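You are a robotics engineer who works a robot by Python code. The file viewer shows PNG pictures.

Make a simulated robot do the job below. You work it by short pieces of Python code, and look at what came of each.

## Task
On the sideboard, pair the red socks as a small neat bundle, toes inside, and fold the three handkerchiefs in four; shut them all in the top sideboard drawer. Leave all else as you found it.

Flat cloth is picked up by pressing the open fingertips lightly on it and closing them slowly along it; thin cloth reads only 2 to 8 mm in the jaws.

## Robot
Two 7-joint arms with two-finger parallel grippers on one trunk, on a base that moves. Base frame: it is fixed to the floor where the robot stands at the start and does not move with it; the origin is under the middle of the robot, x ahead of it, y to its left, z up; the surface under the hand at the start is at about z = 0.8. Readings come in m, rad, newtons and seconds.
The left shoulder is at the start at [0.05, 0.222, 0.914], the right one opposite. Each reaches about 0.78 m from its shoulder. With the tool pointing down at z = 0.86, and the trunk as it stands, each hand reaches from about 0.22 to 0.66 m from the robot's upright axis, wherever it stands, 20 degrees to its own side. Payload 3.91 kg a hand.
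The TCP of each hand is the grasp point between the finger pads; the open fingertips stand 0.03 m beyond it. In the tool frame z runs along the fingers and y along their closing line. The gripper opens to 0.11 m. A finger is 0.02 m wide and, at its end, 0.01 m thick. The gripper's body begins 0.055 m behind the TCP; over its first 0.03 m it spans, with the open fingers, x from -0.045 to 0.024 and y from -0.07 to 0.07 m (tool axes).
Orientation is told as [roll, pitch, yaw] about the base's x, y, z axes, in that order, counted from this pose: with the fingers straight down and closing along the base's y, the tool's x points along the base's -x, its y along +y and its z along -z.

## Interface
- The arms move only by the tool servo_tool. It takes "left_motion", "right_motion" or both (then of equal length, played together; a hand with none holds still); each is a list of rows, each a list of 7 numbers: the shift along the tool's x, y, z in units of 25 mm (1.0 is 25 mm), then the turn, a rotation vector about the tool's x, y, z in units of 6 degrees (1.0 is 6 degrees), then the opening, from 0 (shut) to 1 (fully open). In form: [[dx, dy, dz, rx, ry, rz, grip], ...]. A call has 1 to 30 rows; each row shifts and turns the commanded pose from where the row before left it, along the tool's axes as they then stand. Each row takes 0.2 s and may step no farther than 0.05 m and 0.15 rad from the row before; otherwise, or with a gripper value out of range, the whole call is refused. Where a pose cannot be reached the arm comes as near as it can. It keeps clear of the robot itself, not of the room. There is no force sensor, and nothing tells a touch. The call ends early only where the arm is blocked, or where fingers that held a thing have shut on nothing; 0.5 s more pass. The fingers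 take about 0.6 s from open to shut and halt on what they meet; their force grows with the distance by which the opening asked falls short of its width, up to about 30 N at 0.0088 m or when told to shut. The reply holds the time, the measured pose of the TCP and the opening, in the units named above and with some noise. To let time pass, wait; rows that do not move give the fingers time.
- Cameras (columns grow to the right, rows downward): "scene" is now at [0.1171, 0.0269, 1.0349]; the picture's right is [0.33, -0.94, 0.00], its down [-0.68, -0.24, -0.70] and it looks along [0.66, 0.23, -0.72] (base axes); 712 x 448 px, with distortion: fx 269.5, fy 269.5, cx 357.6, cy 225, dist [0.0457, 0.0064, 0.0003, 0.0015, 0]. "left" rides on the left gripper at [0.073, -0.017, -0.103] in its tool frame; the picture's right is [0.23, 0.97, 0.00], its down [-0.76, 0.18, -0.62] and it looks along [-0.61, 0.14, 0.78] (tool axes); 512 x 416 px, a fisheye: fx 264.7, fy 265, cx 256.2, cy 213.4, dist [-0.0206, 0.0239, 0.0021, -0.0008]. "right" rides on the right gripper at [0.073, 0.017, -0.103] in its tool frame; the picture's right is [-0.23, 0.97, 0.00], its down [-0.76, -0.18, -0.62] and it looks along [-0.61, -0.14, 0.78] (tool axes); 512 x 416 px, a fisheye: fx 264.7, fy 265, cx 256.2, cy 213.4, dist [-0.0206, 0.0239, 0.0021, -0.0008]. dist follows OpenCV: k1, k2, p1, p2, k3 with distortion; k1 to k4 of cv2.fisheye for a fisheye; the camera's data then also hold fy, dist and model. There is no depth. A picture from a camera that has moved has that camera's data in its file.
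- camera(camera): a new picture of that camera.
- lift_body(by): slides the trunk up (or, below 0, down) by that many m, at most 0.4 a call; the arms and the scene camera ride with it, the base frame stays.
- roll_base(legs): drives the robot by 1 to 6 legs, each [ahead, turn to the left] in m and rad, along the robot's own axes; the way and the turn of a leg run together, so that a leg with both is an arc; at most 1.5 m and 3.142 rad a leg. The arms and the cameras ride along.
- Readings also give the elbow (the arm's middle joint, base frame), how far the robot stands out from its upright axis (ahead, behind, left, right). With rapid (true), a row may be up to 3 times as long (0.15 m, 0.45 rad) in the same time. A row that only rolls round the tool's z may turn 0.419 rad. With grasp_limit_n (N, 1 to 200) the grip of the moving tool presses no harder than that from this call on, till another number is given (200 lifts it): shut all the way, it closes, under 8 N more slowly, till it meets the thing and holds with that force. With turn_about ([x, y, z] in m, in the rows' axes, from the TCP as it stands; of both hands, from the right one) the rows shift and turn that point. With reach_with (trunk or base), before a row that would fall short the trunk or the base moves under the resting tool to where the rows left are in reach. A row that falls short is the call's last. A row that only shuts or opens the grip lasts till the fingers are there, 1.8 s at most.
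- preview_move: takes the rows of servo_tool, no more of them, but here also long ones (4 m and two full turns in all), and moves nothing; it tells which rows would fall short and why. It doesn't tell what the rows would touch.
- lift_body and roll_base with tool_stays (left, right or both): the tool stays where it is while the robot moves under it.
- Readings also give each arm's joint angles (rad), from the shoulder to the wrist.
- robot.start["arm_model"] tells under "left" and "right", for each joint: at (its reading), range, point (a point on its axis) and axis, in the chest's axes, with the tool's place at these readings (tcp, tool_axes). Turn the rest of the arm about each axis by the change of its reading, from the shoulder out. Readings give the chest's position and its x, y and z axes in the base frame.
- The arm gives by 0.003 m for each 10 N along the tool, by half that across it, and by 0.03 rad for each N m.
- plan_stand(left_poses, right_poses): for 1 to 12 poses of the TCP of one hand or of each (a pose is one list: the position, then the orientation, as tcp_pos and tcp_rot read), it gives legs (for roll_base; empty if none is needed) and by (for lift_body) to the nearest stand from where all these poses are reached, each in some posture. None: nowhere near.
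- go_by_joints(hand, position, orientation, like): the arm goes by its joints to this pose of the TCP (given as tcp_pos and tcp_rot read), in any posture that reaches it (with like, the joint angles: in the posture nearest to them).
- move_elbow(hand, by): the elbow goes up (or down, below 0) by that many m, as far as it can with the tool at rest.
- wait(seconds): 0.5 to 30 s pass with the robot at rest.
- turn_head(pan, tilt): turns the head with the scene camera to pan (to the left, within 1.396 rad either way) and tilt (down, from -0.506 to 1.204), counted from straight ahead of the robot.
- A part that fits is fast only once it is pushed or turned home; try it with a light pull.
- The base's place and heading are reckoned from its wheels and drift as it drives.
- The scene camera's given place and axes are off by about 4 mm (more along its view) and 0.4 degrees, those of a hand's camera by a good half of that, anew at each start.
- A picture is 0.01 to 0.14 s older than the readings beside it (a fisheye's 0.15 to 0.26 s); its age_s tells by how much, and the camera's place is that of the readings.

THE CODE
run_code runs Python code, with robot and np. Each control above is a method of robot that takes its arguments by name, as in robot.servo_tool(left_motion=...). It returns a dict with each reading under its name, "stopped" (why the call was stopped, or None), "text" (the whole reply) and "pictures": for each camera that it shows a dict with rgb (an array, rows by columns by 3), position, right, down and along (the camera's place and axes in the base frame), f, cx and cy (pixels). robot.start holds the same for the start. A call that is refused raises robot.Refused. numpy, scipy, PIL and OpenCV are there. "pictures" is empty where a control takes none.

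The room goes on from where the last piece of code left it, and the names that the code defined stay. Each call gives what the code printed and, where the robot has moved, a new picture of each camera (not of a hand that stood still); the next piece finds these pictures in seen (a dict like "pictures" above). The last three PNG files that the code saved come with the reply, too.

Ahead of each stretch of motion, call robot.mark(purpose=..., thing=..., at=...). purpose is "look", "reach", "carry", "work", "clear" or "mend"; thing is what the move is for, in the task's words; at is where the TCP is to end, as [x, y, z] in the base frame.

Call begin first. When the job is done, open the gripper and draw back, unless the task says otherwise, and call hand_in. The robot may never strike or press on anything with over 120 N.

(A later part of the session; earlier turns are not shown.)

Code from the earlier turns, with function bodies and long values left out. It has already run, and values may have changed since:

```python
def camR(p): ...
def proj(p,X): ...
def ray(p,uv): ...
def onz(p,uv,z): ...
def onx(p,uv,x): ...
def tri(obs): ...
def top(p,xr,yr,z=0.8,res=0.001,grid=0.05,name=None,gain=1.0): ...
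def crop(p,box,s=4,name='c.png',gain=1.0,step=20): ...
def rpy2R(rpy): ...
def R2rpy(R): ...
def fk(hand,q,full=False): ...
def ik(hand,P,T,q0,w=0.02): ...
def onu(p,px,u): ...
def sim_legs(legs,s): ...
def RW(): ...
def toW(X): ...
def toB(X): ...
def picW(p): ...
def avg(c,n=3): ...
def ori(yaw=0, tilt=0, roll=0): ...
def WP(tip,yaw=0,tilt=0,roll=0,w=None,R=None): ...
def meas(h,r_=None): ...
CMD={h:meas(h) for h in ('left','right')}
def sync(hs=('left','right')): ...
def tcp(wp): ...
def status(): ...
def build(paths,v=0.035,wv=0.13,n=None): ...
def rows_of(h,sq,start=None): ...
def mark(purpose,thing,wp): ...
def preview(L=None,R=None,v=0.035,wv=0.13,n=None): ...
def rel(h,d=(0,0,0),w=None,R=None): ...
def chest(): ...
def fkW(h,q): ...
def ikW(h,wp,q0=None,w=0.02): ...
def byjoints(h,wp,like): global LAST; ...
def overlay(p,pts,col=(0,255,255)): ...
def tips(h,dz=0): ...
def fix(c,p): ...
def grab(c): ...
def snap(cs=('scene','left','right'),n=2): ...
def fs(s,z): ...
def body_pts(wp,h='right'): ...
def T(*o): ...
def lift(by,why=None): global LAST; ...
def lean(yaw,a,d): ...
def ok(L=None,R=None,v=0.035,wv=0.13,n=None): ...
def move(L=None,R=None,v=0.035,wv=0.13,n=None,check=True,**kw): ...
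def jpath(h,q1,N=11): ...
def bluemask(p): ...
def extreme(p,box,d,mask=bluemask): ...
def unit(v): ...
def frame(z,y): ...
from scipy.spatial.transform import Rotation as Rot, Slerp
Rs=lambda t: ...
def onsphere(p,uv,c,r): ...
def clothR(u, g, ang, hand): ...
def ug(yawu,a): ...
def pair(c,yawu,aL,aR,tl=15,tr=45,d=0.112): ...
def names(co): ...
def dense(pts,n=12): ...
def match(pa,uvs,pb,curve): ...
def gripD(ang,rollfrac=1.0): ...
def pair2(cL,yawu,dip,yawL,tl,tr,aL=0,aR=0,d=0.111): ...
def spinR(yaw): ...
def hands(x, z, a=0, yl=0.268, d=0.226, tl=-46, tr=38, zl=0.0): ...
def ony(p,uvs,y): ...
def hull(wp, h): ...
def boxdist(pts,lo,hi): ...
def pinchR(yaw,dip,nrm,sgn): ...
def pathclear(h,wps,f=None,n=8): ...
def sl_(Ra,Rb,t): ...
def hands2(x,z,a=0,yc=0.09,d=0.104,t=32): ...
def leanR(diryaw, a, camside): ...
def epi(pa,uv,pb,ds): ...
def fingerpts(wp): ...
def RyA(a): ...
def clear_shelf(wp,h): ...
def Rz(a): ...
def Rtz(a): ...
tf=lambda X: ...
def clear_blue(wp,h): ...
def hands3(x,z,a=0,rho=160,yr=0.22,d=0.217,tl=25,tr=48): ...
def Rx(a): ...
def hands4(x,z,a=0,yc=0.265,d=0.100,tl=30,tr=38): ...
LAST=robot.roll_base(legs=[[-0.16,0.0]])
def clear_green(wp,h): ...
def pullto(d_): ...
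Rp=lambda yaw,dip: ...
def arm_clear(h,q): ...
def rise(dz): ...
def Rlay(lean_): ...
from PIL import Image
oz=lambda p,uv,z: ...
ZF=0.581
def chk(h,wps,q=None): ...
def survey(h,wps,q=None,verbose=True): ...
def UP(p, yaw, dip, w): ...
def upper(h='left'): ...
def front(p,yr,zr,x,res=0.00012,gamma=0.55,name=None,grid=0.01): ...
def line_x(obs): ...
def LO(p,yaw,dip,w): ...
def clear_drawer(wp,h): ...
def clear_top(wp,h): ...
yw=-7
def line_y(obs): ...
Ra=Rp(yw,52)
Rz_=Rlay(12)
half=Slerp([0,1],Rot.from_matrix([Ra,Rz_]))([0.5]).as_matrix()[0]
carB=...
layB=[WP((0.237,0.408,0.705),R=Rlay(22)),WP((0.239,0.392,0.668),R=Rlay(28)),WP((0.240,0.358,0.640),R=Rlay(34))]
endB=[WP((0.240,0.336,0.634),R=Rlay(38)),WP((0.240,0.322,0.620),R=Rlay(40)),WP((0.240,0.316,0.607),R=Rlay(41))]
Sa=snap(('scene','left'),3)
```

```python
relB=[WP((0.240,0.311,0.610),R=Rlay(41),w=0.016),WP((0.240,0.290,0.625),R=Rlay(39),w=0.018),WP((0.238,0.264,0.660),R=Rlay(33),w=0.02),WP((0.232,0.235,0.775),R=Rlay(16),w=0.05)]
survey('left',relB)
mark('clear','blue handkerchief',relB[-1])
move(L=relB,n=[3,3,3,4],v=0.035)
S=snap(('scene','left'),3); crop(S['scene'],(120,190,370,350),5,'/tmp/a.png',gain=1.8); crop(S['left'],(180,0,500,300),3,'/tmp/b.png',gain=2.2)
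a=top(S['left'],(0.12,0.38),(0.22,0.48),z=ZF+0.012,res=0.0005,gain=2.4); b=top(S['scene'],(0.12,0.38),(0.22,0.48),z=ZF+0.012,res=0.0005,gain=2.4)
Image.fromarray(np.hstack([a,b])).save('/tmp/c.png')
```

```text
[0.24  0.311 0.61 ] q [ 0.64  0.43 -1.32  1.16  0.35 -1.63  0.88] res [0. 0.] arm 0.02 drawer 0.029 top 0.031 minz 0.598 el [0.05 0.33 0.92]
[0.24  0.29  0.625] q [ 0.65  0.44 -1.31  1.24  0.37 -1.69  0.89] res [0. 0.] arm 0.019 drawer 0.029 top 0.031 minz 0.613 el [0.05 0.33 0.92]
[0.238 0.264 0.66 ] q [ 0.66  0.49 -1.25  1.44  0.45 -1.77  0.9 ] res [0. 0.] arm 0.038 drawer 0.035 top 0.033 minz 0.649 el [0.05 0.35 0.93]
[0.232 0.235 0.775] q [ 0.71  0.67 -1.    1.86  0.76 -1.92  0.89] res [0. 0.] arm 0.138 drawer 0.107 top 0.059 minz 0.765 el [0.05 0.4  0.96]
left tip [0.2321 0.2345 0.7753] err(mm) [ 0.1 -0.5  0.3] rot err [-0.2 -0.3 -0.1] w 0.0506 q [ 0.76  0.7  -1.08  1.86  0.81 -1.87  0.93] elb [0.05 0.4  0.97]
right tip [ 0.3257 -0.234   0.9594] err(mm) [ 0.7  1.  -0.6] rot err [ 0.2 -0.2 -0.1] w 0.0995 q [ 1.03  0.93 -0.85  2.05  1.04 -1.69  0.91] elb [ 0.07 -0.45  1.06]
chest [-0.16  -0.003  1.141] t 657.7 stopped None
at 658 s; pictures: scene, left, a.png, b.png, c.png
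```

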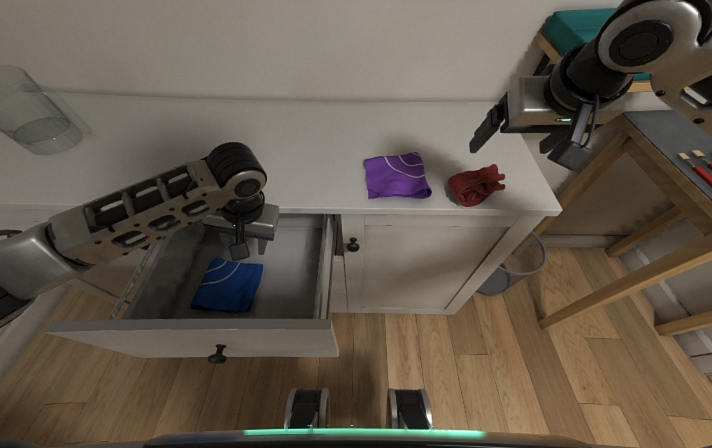

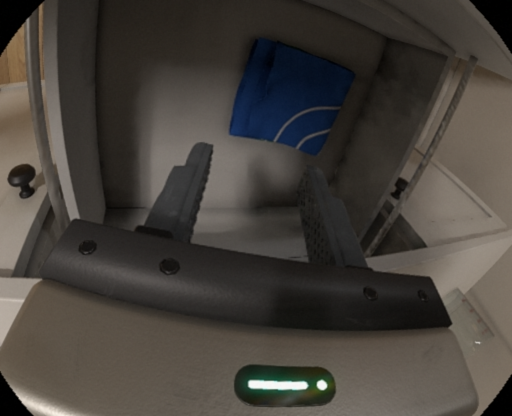

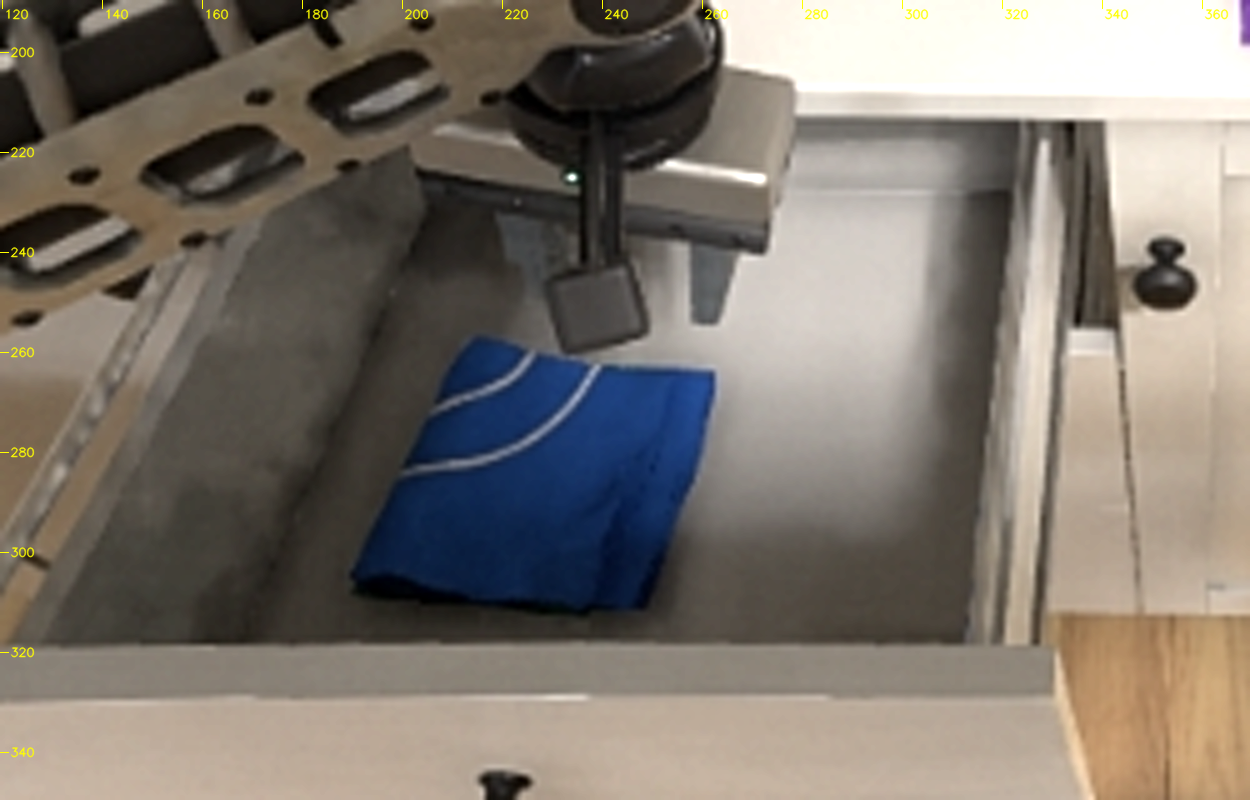

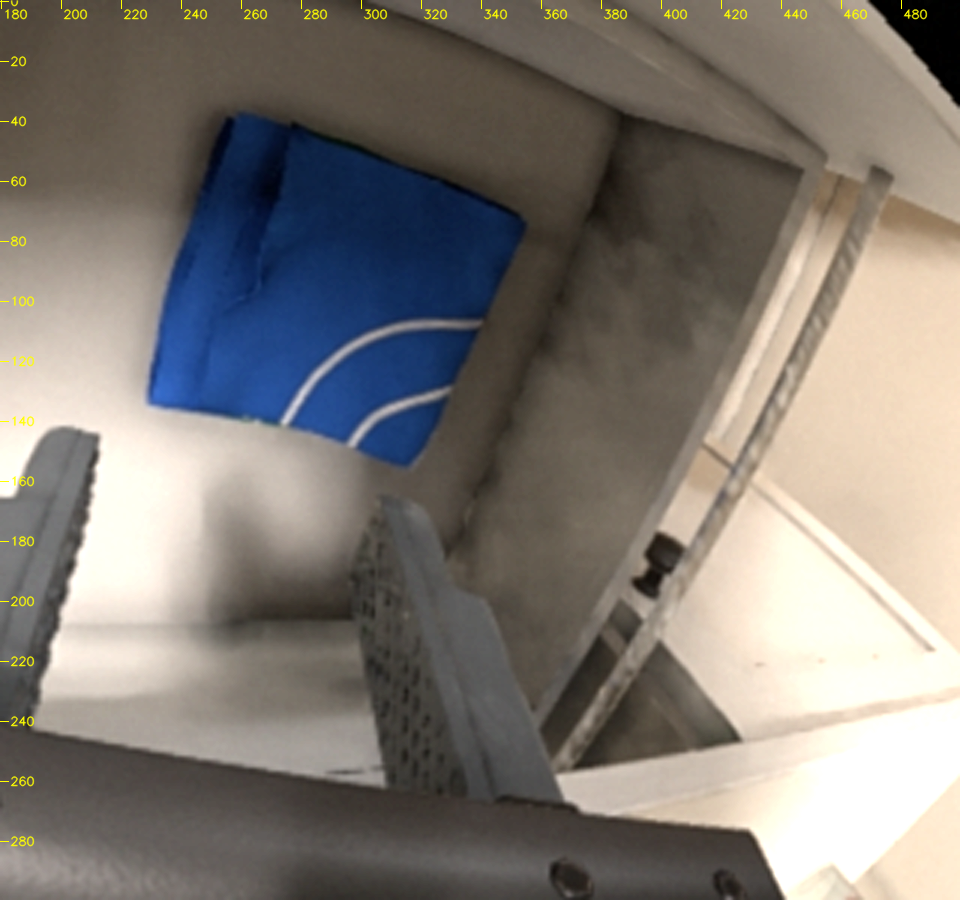

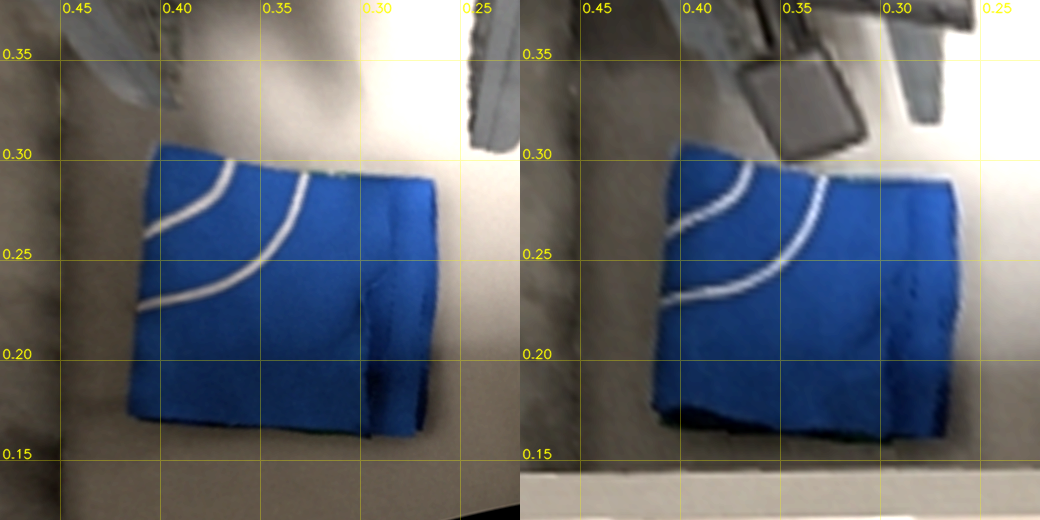

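```python
from scipy.spatial.distance import cdist
def clear_other(wp,h):
    o='right' if h=='left' else 'left'; return cdist(hull(wp,h),hull(CMD[o],o)).min()
YP=-0.072
for yw in (-5,-15):
    print('yaw',yw)
    preP=UP((0.335,YP,0.835),yw,36,0.092)
    midP=WP((0.245,0.12,0.85),R=Slerp([0,1],Rot.from_matrix([Rlay(16),preP['R']]))([0.45]).as_matrix()[0],w=0.075)
    seqP=[midP,preP,UP((0.378,YP,0.82),yw,46,0.092),UP((0.378,YP,0.8016),yw,46,0.092),UP((0.329,YP,0.8016),yw,32,0.092),LO((0.319,YP,0.765),yw,16,0.064),WP((0.3155,YP,0.8045),R=Rp(yw,12),w=0.004),WP((0.318,YP+0.005,0.842),R=Rp(yw,30),w=0.004),WP((0.312,YP+0.06,0.895),R=Rp(yw,52),w=0.004)]
    survey('left',seqP); print(pathclear('left',seqP,clear_drawer),pathclear('left',seqP,clear_top),pathclear('left',seqP,clear_other)); print(ok(L=seqP))
```

```text
yaw -5
[0.245 0.12  0.85 ] q [ 0.6   0.53 -0.82  2.17  0.62 -1.83  1.64] res [0.     0.0001] arm 0.109 drawer 0.107 top 0.078 minz 0.836 el [0.04 0.36 0.93]
[ 0.308 -0.07   0.798] q [ 0.44  0.01 -1.15  1.65 -0.42 -1.36  2.66] res [0.     0.0003] arm 0.064 drawer 0.091 top 0.035 minz 0.752 el [0.02 0.21 0.88]
[ 0.345 -0.069  0.788] q [ 0.55 -0.06 -1.03  1.49 -0.18 -1.37  2.53] res [0. 0.] arm 0.071 drawer 0.095 top 0.02 minz 0.749 el [0.05 0.19 0.89]
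[ 0.345 -0.069  0.77 ] q [ 0.53 -0.06 -1.04  1.45 -0.2  -1.32  2.56] res [0. 0.] arm 0.069 drawer 0.087 top 0.002 minz 0.731 el [0.04 0.19 0.89]
[ 0.305 -0.07   0.763] q [ 0.39  0.02 -1.2   1.55 -0.55 -1.24  2.79] res [0.     0.0001] arm 0.048 drawer 0.074 top 0.002 minz 0.715 el [0.01 0.21 0.87]
[ 0.328 -0.073  0.796] q [ 0.38  0.02 -1.22  1.48 -0.88 -1.13  2.97] res [0.     0.0001] arm 0.033 drawer 0.081 top 0.009 minz 0.752 el [0.   0.21 0.87]
[ 0.316 -0.072  0.804] q [ 0.28  0.01 -1.16  1.51 -1.05 -1.07  2.97] res [0.     0.0001] arm 0.029 drawer 0.075 top 0.007 minz 0.754 el [-0.03  0.21  0.86]
[ 0.318 -0.067  0.842] q [ 0.36 -0.04 -1.04  1.73 -0.56 -1.32  2.53] res [0.     0.0001] arm 0.069 drawer 0.108 top 0.033 minz 0.824 el [-0.    0.19  0.87]
[ 0.312 -0.012  0.895] q [ 0.51 -0.09 -0.77  1.9  -0.13 -1.8   2.2 ] res [0.     0.0001] arm 0.069 drawer 0.153 top 0.09 minz 0.888 el [0.04 0.18 0.89]
[0.076, 0.0437, 0.0915, 0.0869, 0.0739, 0.0757, 0.0748, 0.0833, 0.1118] [0.061, 0.035, 0.02, 0.0016, 0.0016, 0.0066, 0.0087, 0.0088, 0.04] [0.2317, 0.1053, 0.0667, 0.0686, 0.0883, 0.1207, 0.1215, 0.0828, 0.0609]
True
yaw -15
[0.245 0.12  0.85 ] q [ 0.62  0.56 -0.8   2.15  0.7  -1.79  1.57] res [0.     0.0001] arm 0.114 drawer 0.108 top 0.079 minz 0.836 el [0.04 0.37 0.94]
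[ 0.309 -0.065  0.798] q [ 0.36  0.07 -1.04  1.74 -0.33 -1.2   2.43] res [0.     0.0003] arm 0.064 drawer 0.072 top 0.035 minz 0.752 el [-0.    0.23  0.87]
[ 0.346 -0.063  0.788] q [ 0.5  -0.   -0.95  1.57 -0.09 -1.26  2.31] res [0.     0.0001] arm 0.066 drawer 0.077 top 0.019 minz 0.749 el [0.04 0.21 0.88]
[ 0.346 -0.063  0.77 ] q [ 0.48  0.   -0.96  1.53 -0.11 -1.21  2.32] res [0. 0.] arm 0.064 drawer 0.066 top 0.002 minz 0.731 el [0.03 0.21 0.88]
[ 0.305 -0.066  0.763] q [ 0.29  0.09 -1.07  1.65 -0.49 -1.03  2.55] res [0.     0.0001] arm 0.045 drawer 0.055 top 0.002 minz 0.715 el [-0.02  0.23  0.86]
[ 0.328 -0.074  0.796] q [ 0.3   0.09 -1.1   1.57 -0.84 -0.87  2.81] res [0.     0.0001] arm 0.03 drawer 0.057 top 0.009 minz 0.752 el [-0.02  0.23  0.86]
[ 0.316 -0.072  0.804] q [ 0.26  0.11 -1.12  1.6  -0.97 -0.86  2.89] res [0. 0.] arm 0.025 drawer 0.048 top 0.005 minz 0.754 el [-0.03  0.24  0.86]
[ 0.318 -0.067  0.842] q [ 0.41  0.09 -1.06  1.81 -0.37 -1.22  2.46] res [0.     0.0002] arm 0.066 drawer 0.096 top 0.033 minz 0.824 el [0.01 0.23 0.87]
[ 0.312 -0.012  0.895] q [ 0.59  0.05 -0.82  1.94  0.12 -1.74  2.19] res [0.     0.0001] arm 0.076 drawer 0.153 top 0.089 minz 0.888 el [0.06 0.23 0.9 ]
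[0.0762, 0.0428, 0.0725, 0.066, 0.0552, 0.0554, 0.0482, 0.0587, 0.1015] [0.0627, 0.035, 0.0188, 0.0016, 0.0016, 0.0066, 0.0075, 0.007, 0.0396] [0.2365, 0.1143, 0.0801, 0.0817, 0.1004, 0.1288, 0.1299, 0.0986, 0.075]
True
at 658 s; pictures: scene
```

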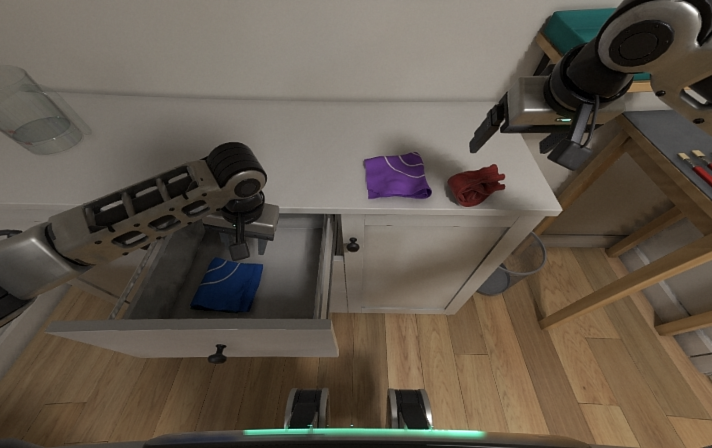

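```python
yw=-12
preP=UP((0.335,YP,0.835),yw,36,0.092)
midP=WP((0.245,0.12,0.85),R=Slerp([0,1],Rot.from_matrix([Rlay(16),preP['R']]))([0.45]).as_matrix()[0],w=0.075)
mark('reach','purple handkerchief',UP((0.378,YP,0.8016),yw,46,0.092))
move(L=[midP,preP],v=0.04,wv=0.14)
print(arm_clear('left',LAST['left_joint angles']))
Sp=snap(('scene','left','right'),4); crop(Sp['left'],(120,0,380,270),4,'/tmp/b.png',gain=1.6,step=10)
a=top(Sp['left'],(0.31,0.51),(-0.18,0.02),z=0.802,res=0.0004,grid=0.02,gain=1.5); b=top(Sp['scene'],(0.31,0.51),(-0.18,0.02),z=0.802,res=0.0004,grid=0.02,gain=1.5); c=top(Sp['right'],(0.31,0.51),(-0.18,0.02),z=0.802,res=0.0004,grid=0.02,gain=1.5)
Image.fromarray(np.hstack([a,b,c])).save('/tmp/a.png')
```

```text
left tip [ 0.3085 -0.067   0.7979] err(mm) [-0.  -0.6  0.1] rot err [-0.1 -0.1  0.2] w 0.0914 q [ 0.41  0.06 -1.1   1.72 -0.36 -1.25  2.54] elb [0.01 0.22 0.87]
right tip [ 0.3258 -0.2338  0.9597] err(mm) [ 0.8  1.2 -0.3] rot err [ 0.2 -0.2 -0.1] w 0.0995 q [ 1.03  0.93 -0.85  2.05  1.04 -1.69  0.91] elb [ 0.07 -0.45  1.06]
chest [-0.16  -0.003  1.141] t 660.7 stopped None
0.064
at 661 s; pictures: scene, left, b.png, a.png
```

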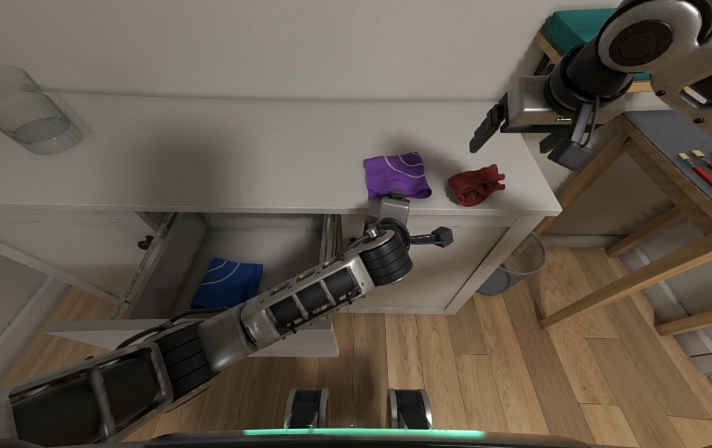

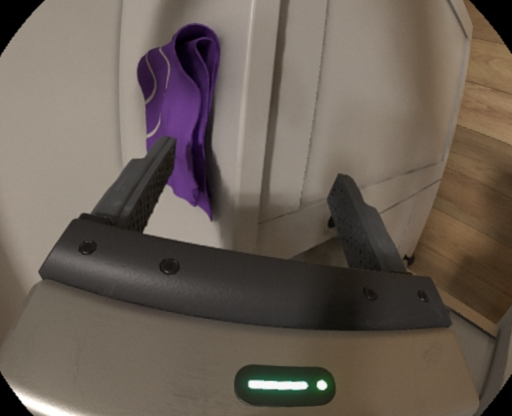

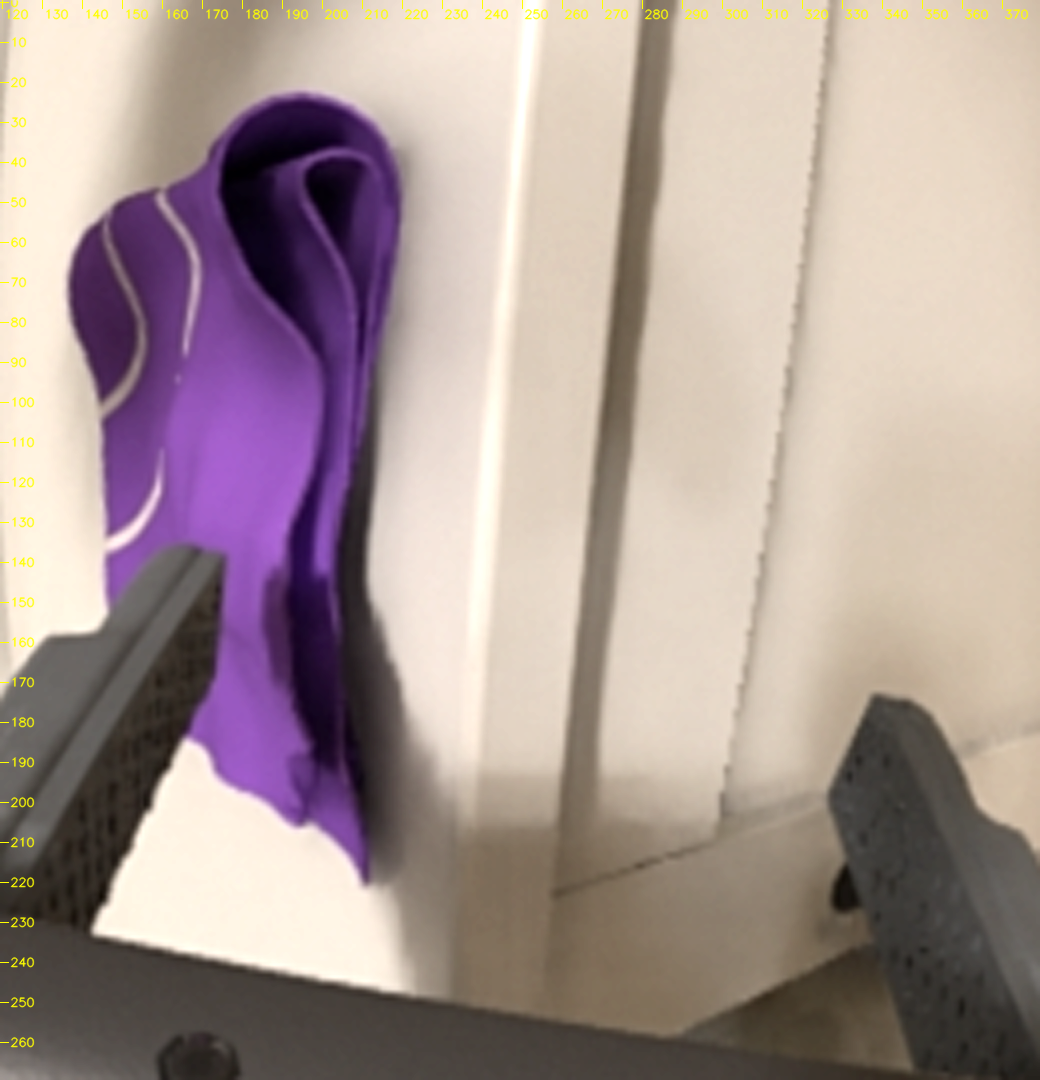

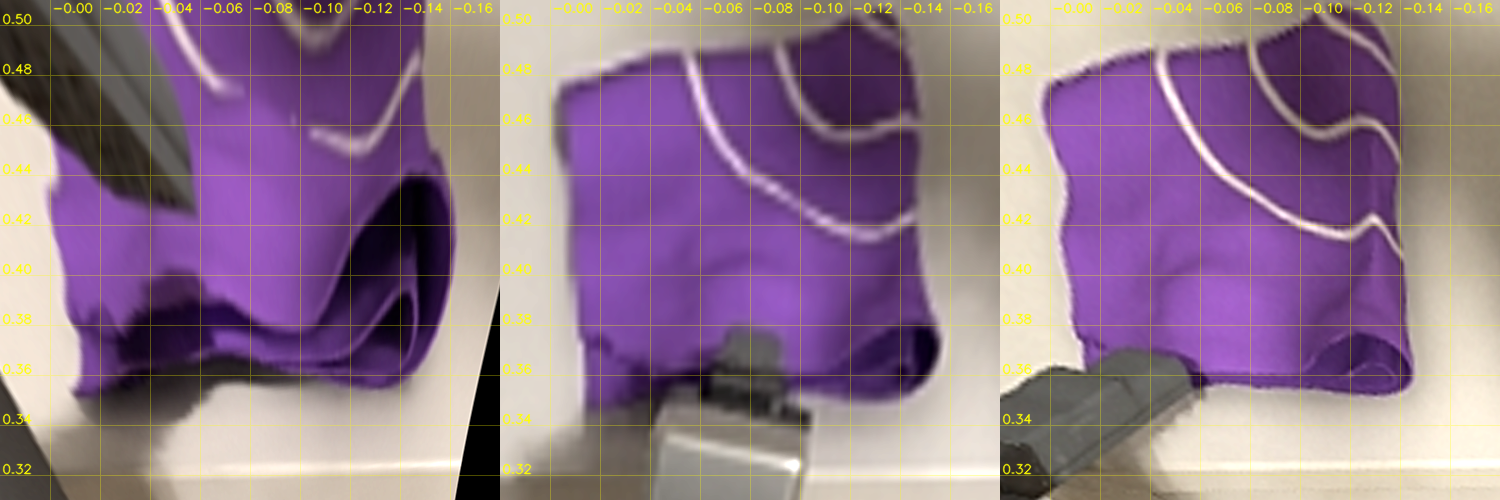

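```python
YP=-0.072
hovP=UP((0.381,YP,0.826),yw,45,0.092); prP=UP((0.384,YP,0.8020),yw,46,0.092)
dmP=UP((0.356,YP,0.8018),yw,40,0.092); drP=UP((0.3285,YP,0.8018),yw,34,0.092)
sq=[hovP,prP,dmP,drP]; print(pathclear('left',sq,clear_top),pathclear('left',sq,clear_other))
move(L=[hovP,prP],v=[0.022,0.007]); print(upper())
Sq=snap(('left',),2); crop(Sq['left'],(120,0,380,270),4,'/tmp/b.png',gain=1.6,step=10)
```

```text
[0.0134, 0.002, 0.0018, 0.0018] [0.0716, 0.0734, 0.0901, 0.1182]
left tip [ 0.3526 -0.0647  0.7728] err(mm) [1.  0.4 2.7] rot err [-0.1 -0.4  0.2] w 0.092 q [ 0.52 -0.01 -1.    1.49 -0.12 -1.24  2.42] elb [0.04 0.2  0.89]
right tip [ 0.3255 -0.2339  0.9599] err(mm) [ 0.5  1.1 -0.1] rot err [ 0.2 -0.2 -0.1] w 0.0995 q [ 1.03  0.93 -0.85  2.05  1.04 -1.69  0.91] elb [ 0.07 -0.45  1.06]
chest [-0.161 -0.003  1.141] t 662.2 stopped None
[ 0.38481022 -0.07141966  0.80495431]
at 662 s; pictures: scene, left, b.png
```

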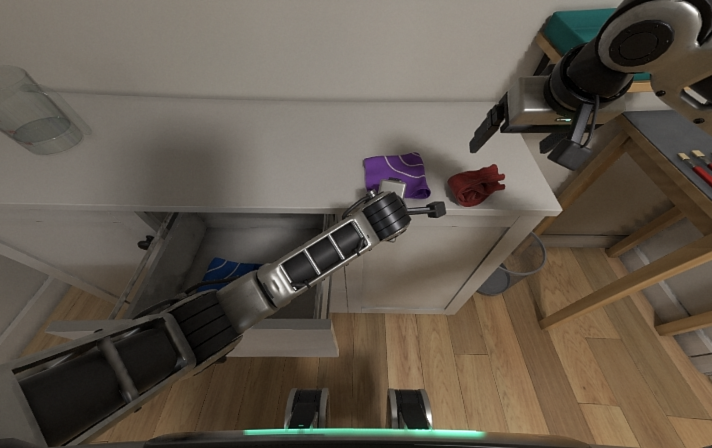

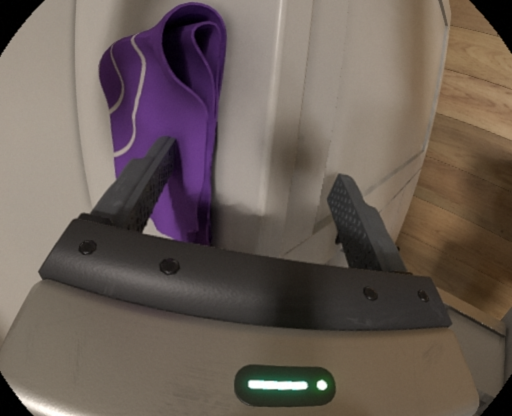

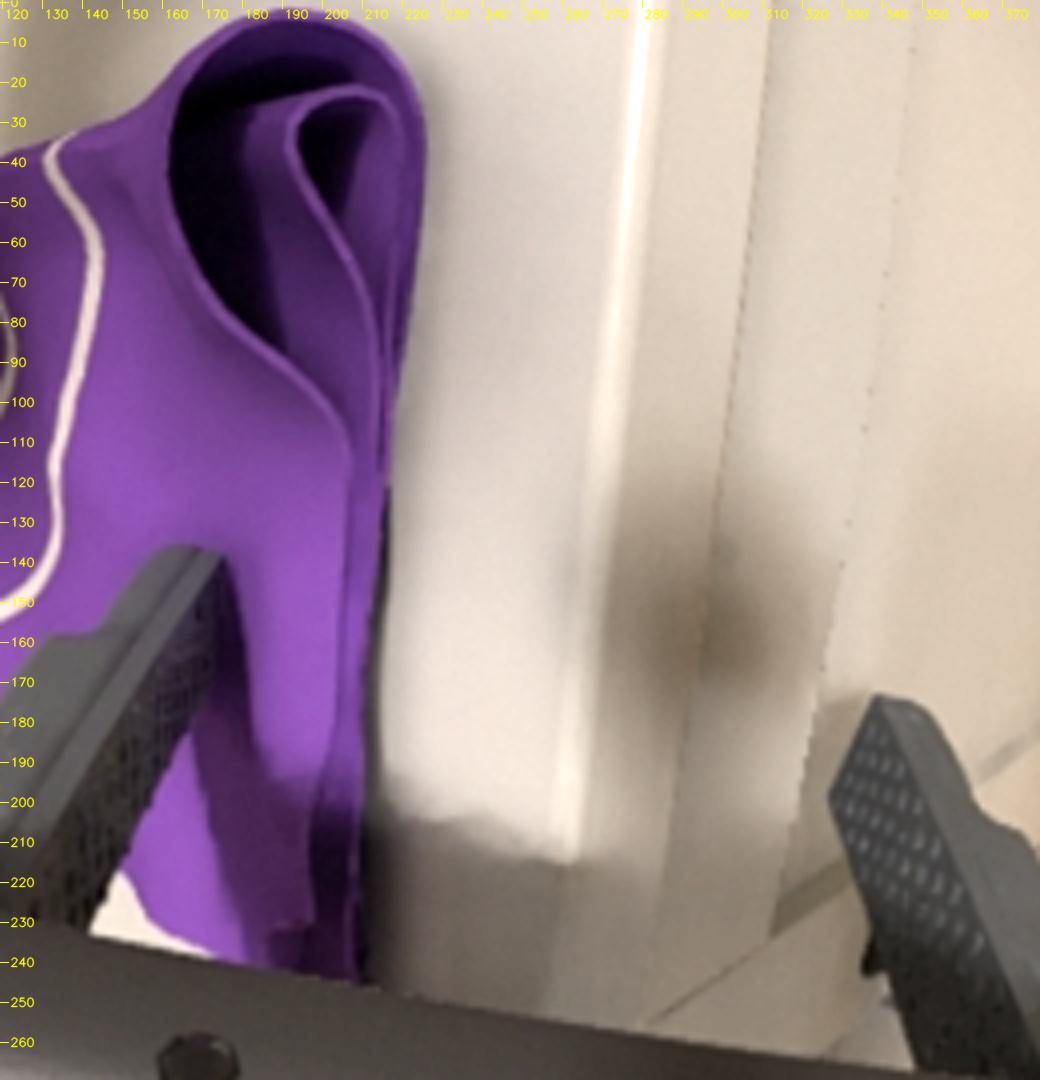

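```python
dmP=UP((0.356,YP,0.8028),yw,40,0.092); drP=UP((0.3290,YP,0.8026),yw,34,0.092)
mark('work','purple handkerchief',drP)
move(L=[dmP,drP],v=0.008); print(upper()); print(arm_clear('left',LAST['left_joint angles']))
Sq=snap(('left','scene','right'),3); crop(Sq['left'],(120,0,380,270),4,'/tmp/b.png',gain=1.6,step=10)
a=top(Sq['left'],(0.27,0.47),(-0.18,0.02),z=0.802,res=0.0004,grid=0.02,gain=1.5); b=top(Sq['scene'],(0.27,0.47),(-0.18,0.02),z=0.802,res=0.0004,grid=0.02,gain=1.5); c=top(Sq['right'],(0.27,0.47),(-0.18,0.02),z=0.802,res=0.0004,grid=0.02,gain=1.5)
Image.fromarray(np.hstack([a,b,c])).save('/tmp/a.png')
```

```text
left tip [ 0.3054 -0.0675  0.7665] err(mm) [ 1.6 -0.8  2. ] rot err [-0.3 -0.7  0.2] w 0.0922 q [ 0.35  0.08 -1.13  1.63 -0.47 -1.13  2.63] elb [-0.    0.23  0.86]
right tip [ 0.3256 -0.234   0.9597] err(mm) [ 0.6  1.  -0.3] rot err [ 0.2 -0.2 -0.1] w 0.0995 q [ 1.03  0.93 -0.85  2.05  1.04 -1.69  0.91] elb [ 0.07 -0.45  1.06]
chest [-0.161 -0.003  1.141] t 664.2 stopped None
[ 0.33017196 -0.07258179  0.80503042]
0.05
at 664 s; pictures: scene, left, b.png, a.png
```

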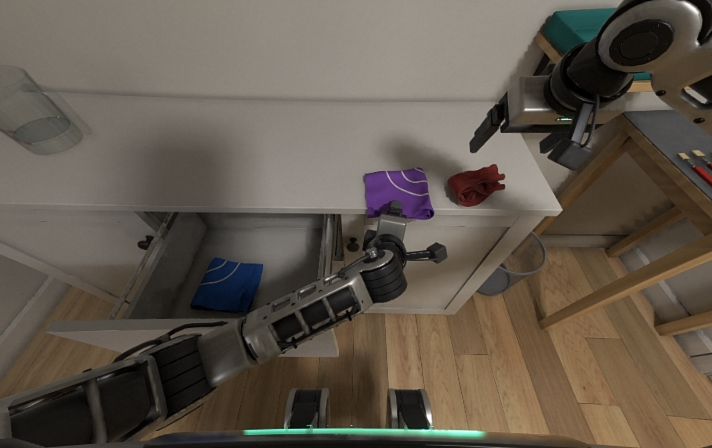

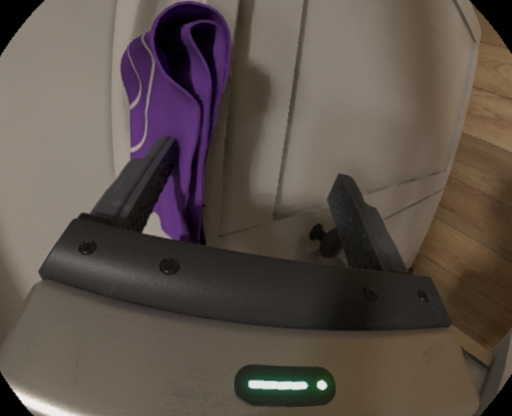

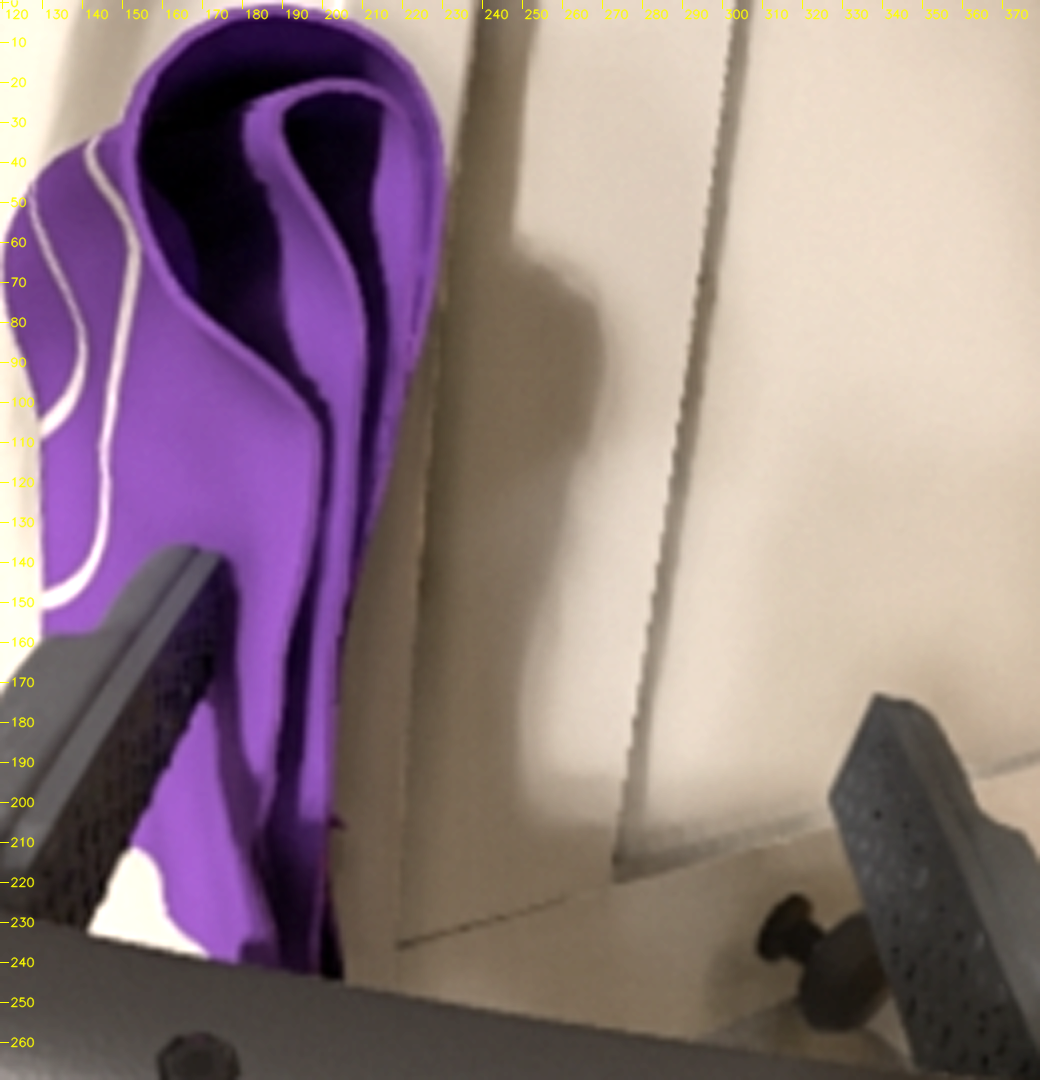

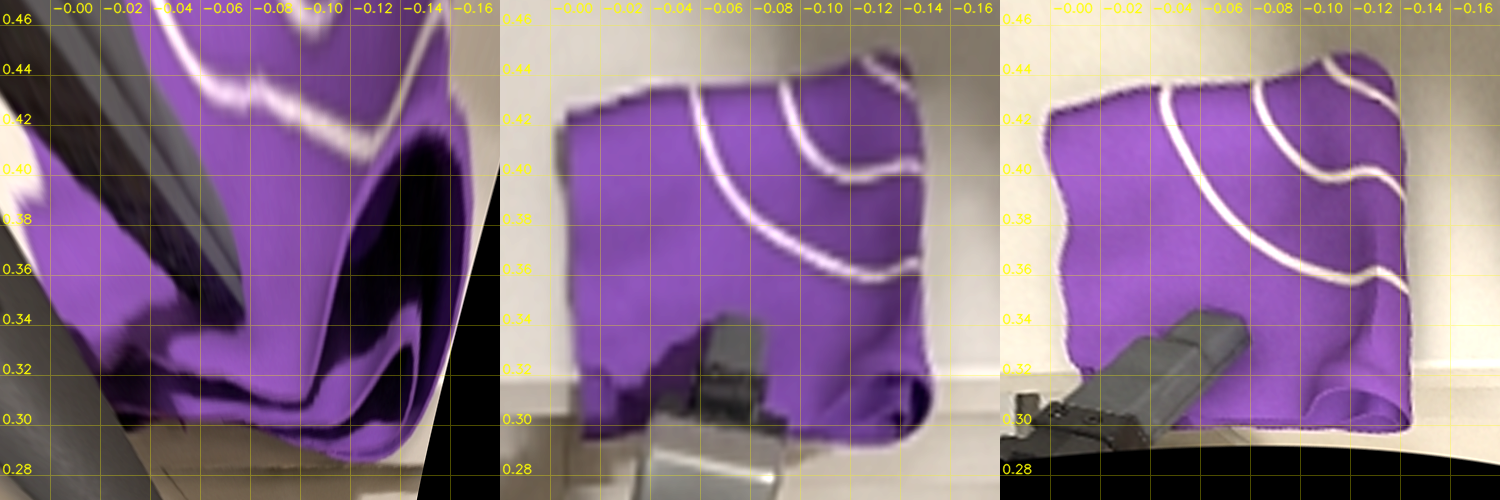

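```python
pinP=[LO((0.314,YP,0.763),yw,20,0.066),LO((0.3185,YP,0.783),yw,15,0.042),LO((0.3180,YP,0.796),yw,14,0.020),WP((0.3170,YP,0.805),R=Rp(yw,14),w=0.0)]
print(pathclear('left',pinP,clear_drawer),pathclear('left',pinP,clear_top)); survey('left',pinP)
mark('reach','purple handkerchief',pinP[-1])
move(L=pinP+[pinP[-1]],n=[3,2,2,3,2])
Sa=snap(('scene','left')); crop(Sa['left'],(170,0,380,260),4,'/tmp/b.png',gain=2.0,step=10); crop(Sa['scene'],(330,140,490,260),7,'/tmp/a.png',gain=1.5)
```

```text
[0.0649, 0.0645, 0.0627, 0.0618] [0.0071, 0.0056, 0.0023, 0.0028]
[ 0.325 -0.074  0.794] q [ 0.36  0.08 -1.17  1.58 -0.73 -1.01  2.81] res [0.     0.0001] arm 0.041 drawer 0.069 top 0.013 minz 0.754 el [-0.    0.23  0.86]
[ 0.324 -0.073  0.803] q [ 0.35  0.1  -1.19  1.58 -0.86 -0.99  2.9 ] res [0. 0.] arm 0.034 drawer 0.065 top 0.002 minz 0.758 el [-0.01  0.23  0.86]
[ 0.32  -0.073  0.806] q [ 0.34  0.1  -1.19  1.59 -0.89 -0.99  2.91] res [0. 0.] arm 0.033 drawer 0.063 top 0.002 minz 0.758 el [-0.01  0.23  0.86]
[ 0.317 -0.072  0.805] q [ 0.34  0.11 -1.2   1.6  -0.89 -1.    2.92] res [0. 0.] arm 0.032 drawer 0.062 top 0.006 minz 0.758 el [-0.01  0.24  0.86]
left tip [ 0.3186 -0.0721  0.805 ] err(mm) [ 1.6 -0.1  0. ] rot err [-0.2 -0.3  0.1] w 0.0049 q [ 0.2   0.04 -1.03  1.59 -0.98 -0.87  2.81] elb [-0.05  0.22  0.85]
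right tip [ 0.3257 -0.234   0.9596] err(mm) [ 0.7  1.  -0.4] rot err [ 0.2 -0.2 -0.1] w 0.0995 q [ 1.03  0.93 -0.85  2.05  1.04 -1.69  0.91] elb [ 0.07 -0.45  1.05]
chest [-0.16  -0.003  1.141] t 666.7 stopped None
at 667 s; pictures: scene, left, b.png, a.png
```

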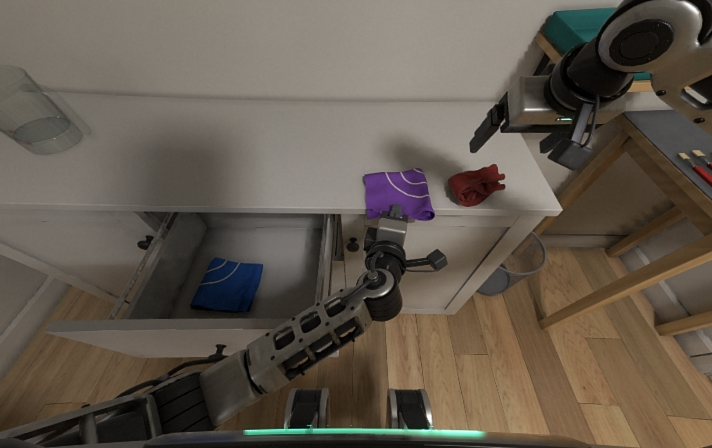

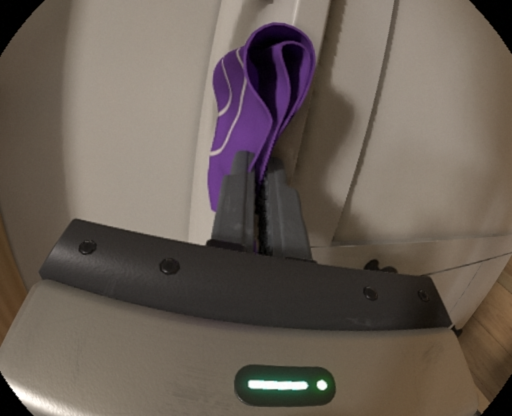

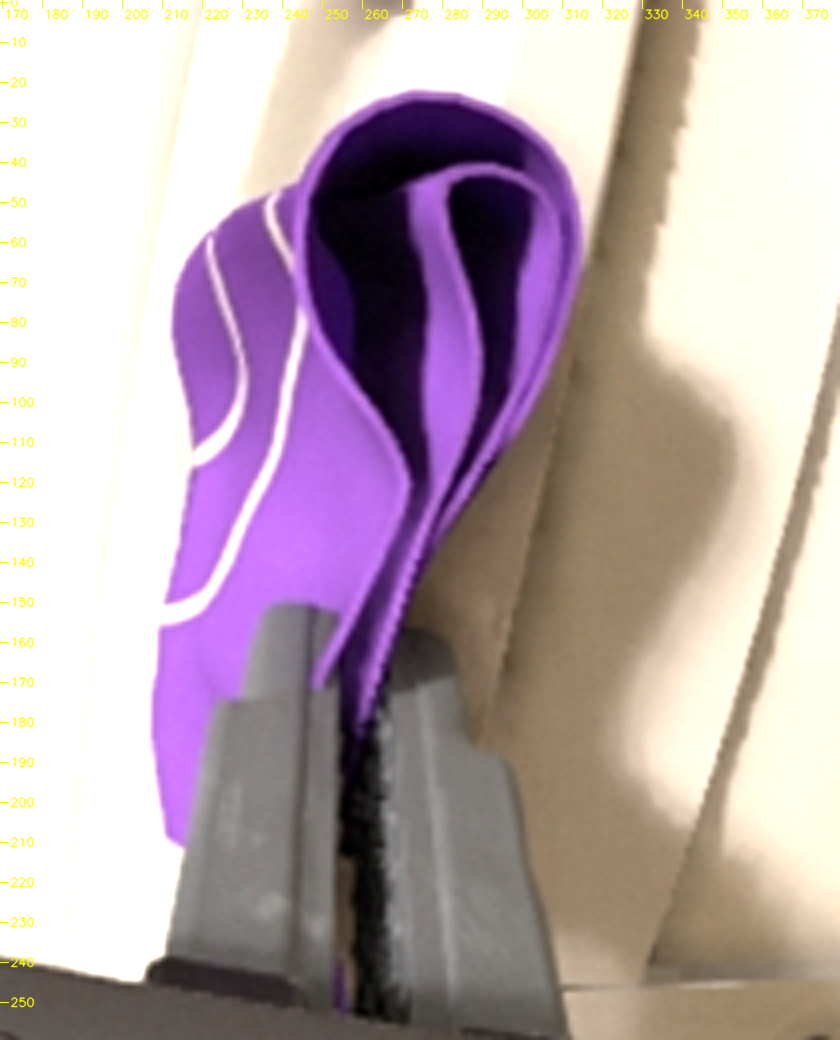

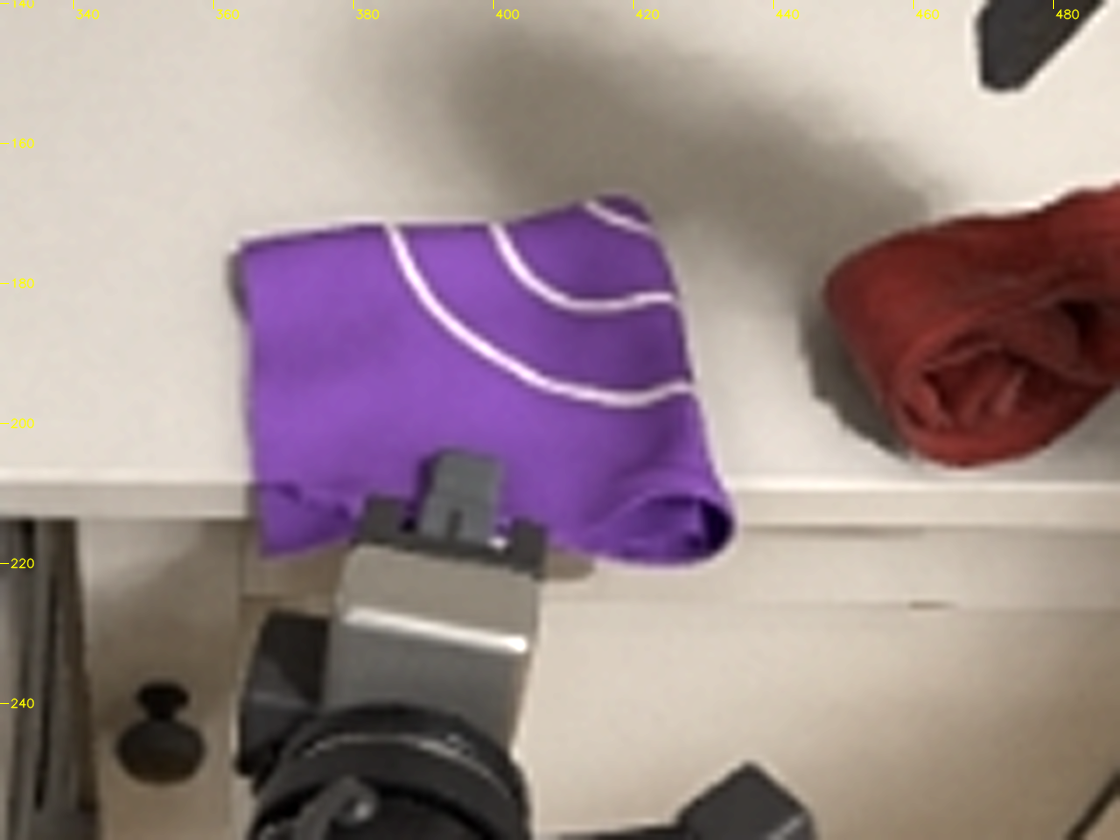

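```python
print(arm_clear('left',LAST['left_joint angles']))
l1=WP((0.320,YP+0.004,0.848),R=Rp(yw,30),w=0.0)
mark('carry','purple handkerchief',WP((0.24,0.305,0.618),R=Rlay(39)))
move(L=[l1],v=0.011,wv=0.07)
Sa=snap(('scene','left','right'),3); crop(Sa['left'],(170,0,420,270),4,'/tmp/b.png',gain=2.0,step=10); crop(Sa['scene'],(330,140,490,260),7,'/tmp/a.png',gain=1.5)
top(Sa['right'],(0.27,0.47),(-0.18,0.02),z=0.802,res=0.0003,grid=0.02,gain=1.5,name='/tmp/c.png');
```

```text
0.029
left tip [ 0.3207 -0.0682  0.848 ] err(mm) [ 0.7 -0.2 -0. ] rot err [-0.2 -0.2  0. ] w 0.0049 q [ 0.29 -0.03 -0.94  1.79 -0.48 -1.2   2.34] elb [-0.02  0.2   0.86]
right tip [ 0.3257 -0.234   0.9596] err(mm) [ 0.7  1.  -0.4] rot err [ 0.2 -0.2 -0.1] w 0.0995 q [ 1.03  0.93 -0.85  2.05  1.04 -1.69  0.91] elb [ 0.07 -0.45  1.05]
chest [-0.16  -0.003  1.141] t 668.2 stopped None
at 668 s; pictures: scene, left, b.png, a.png, c.png
```

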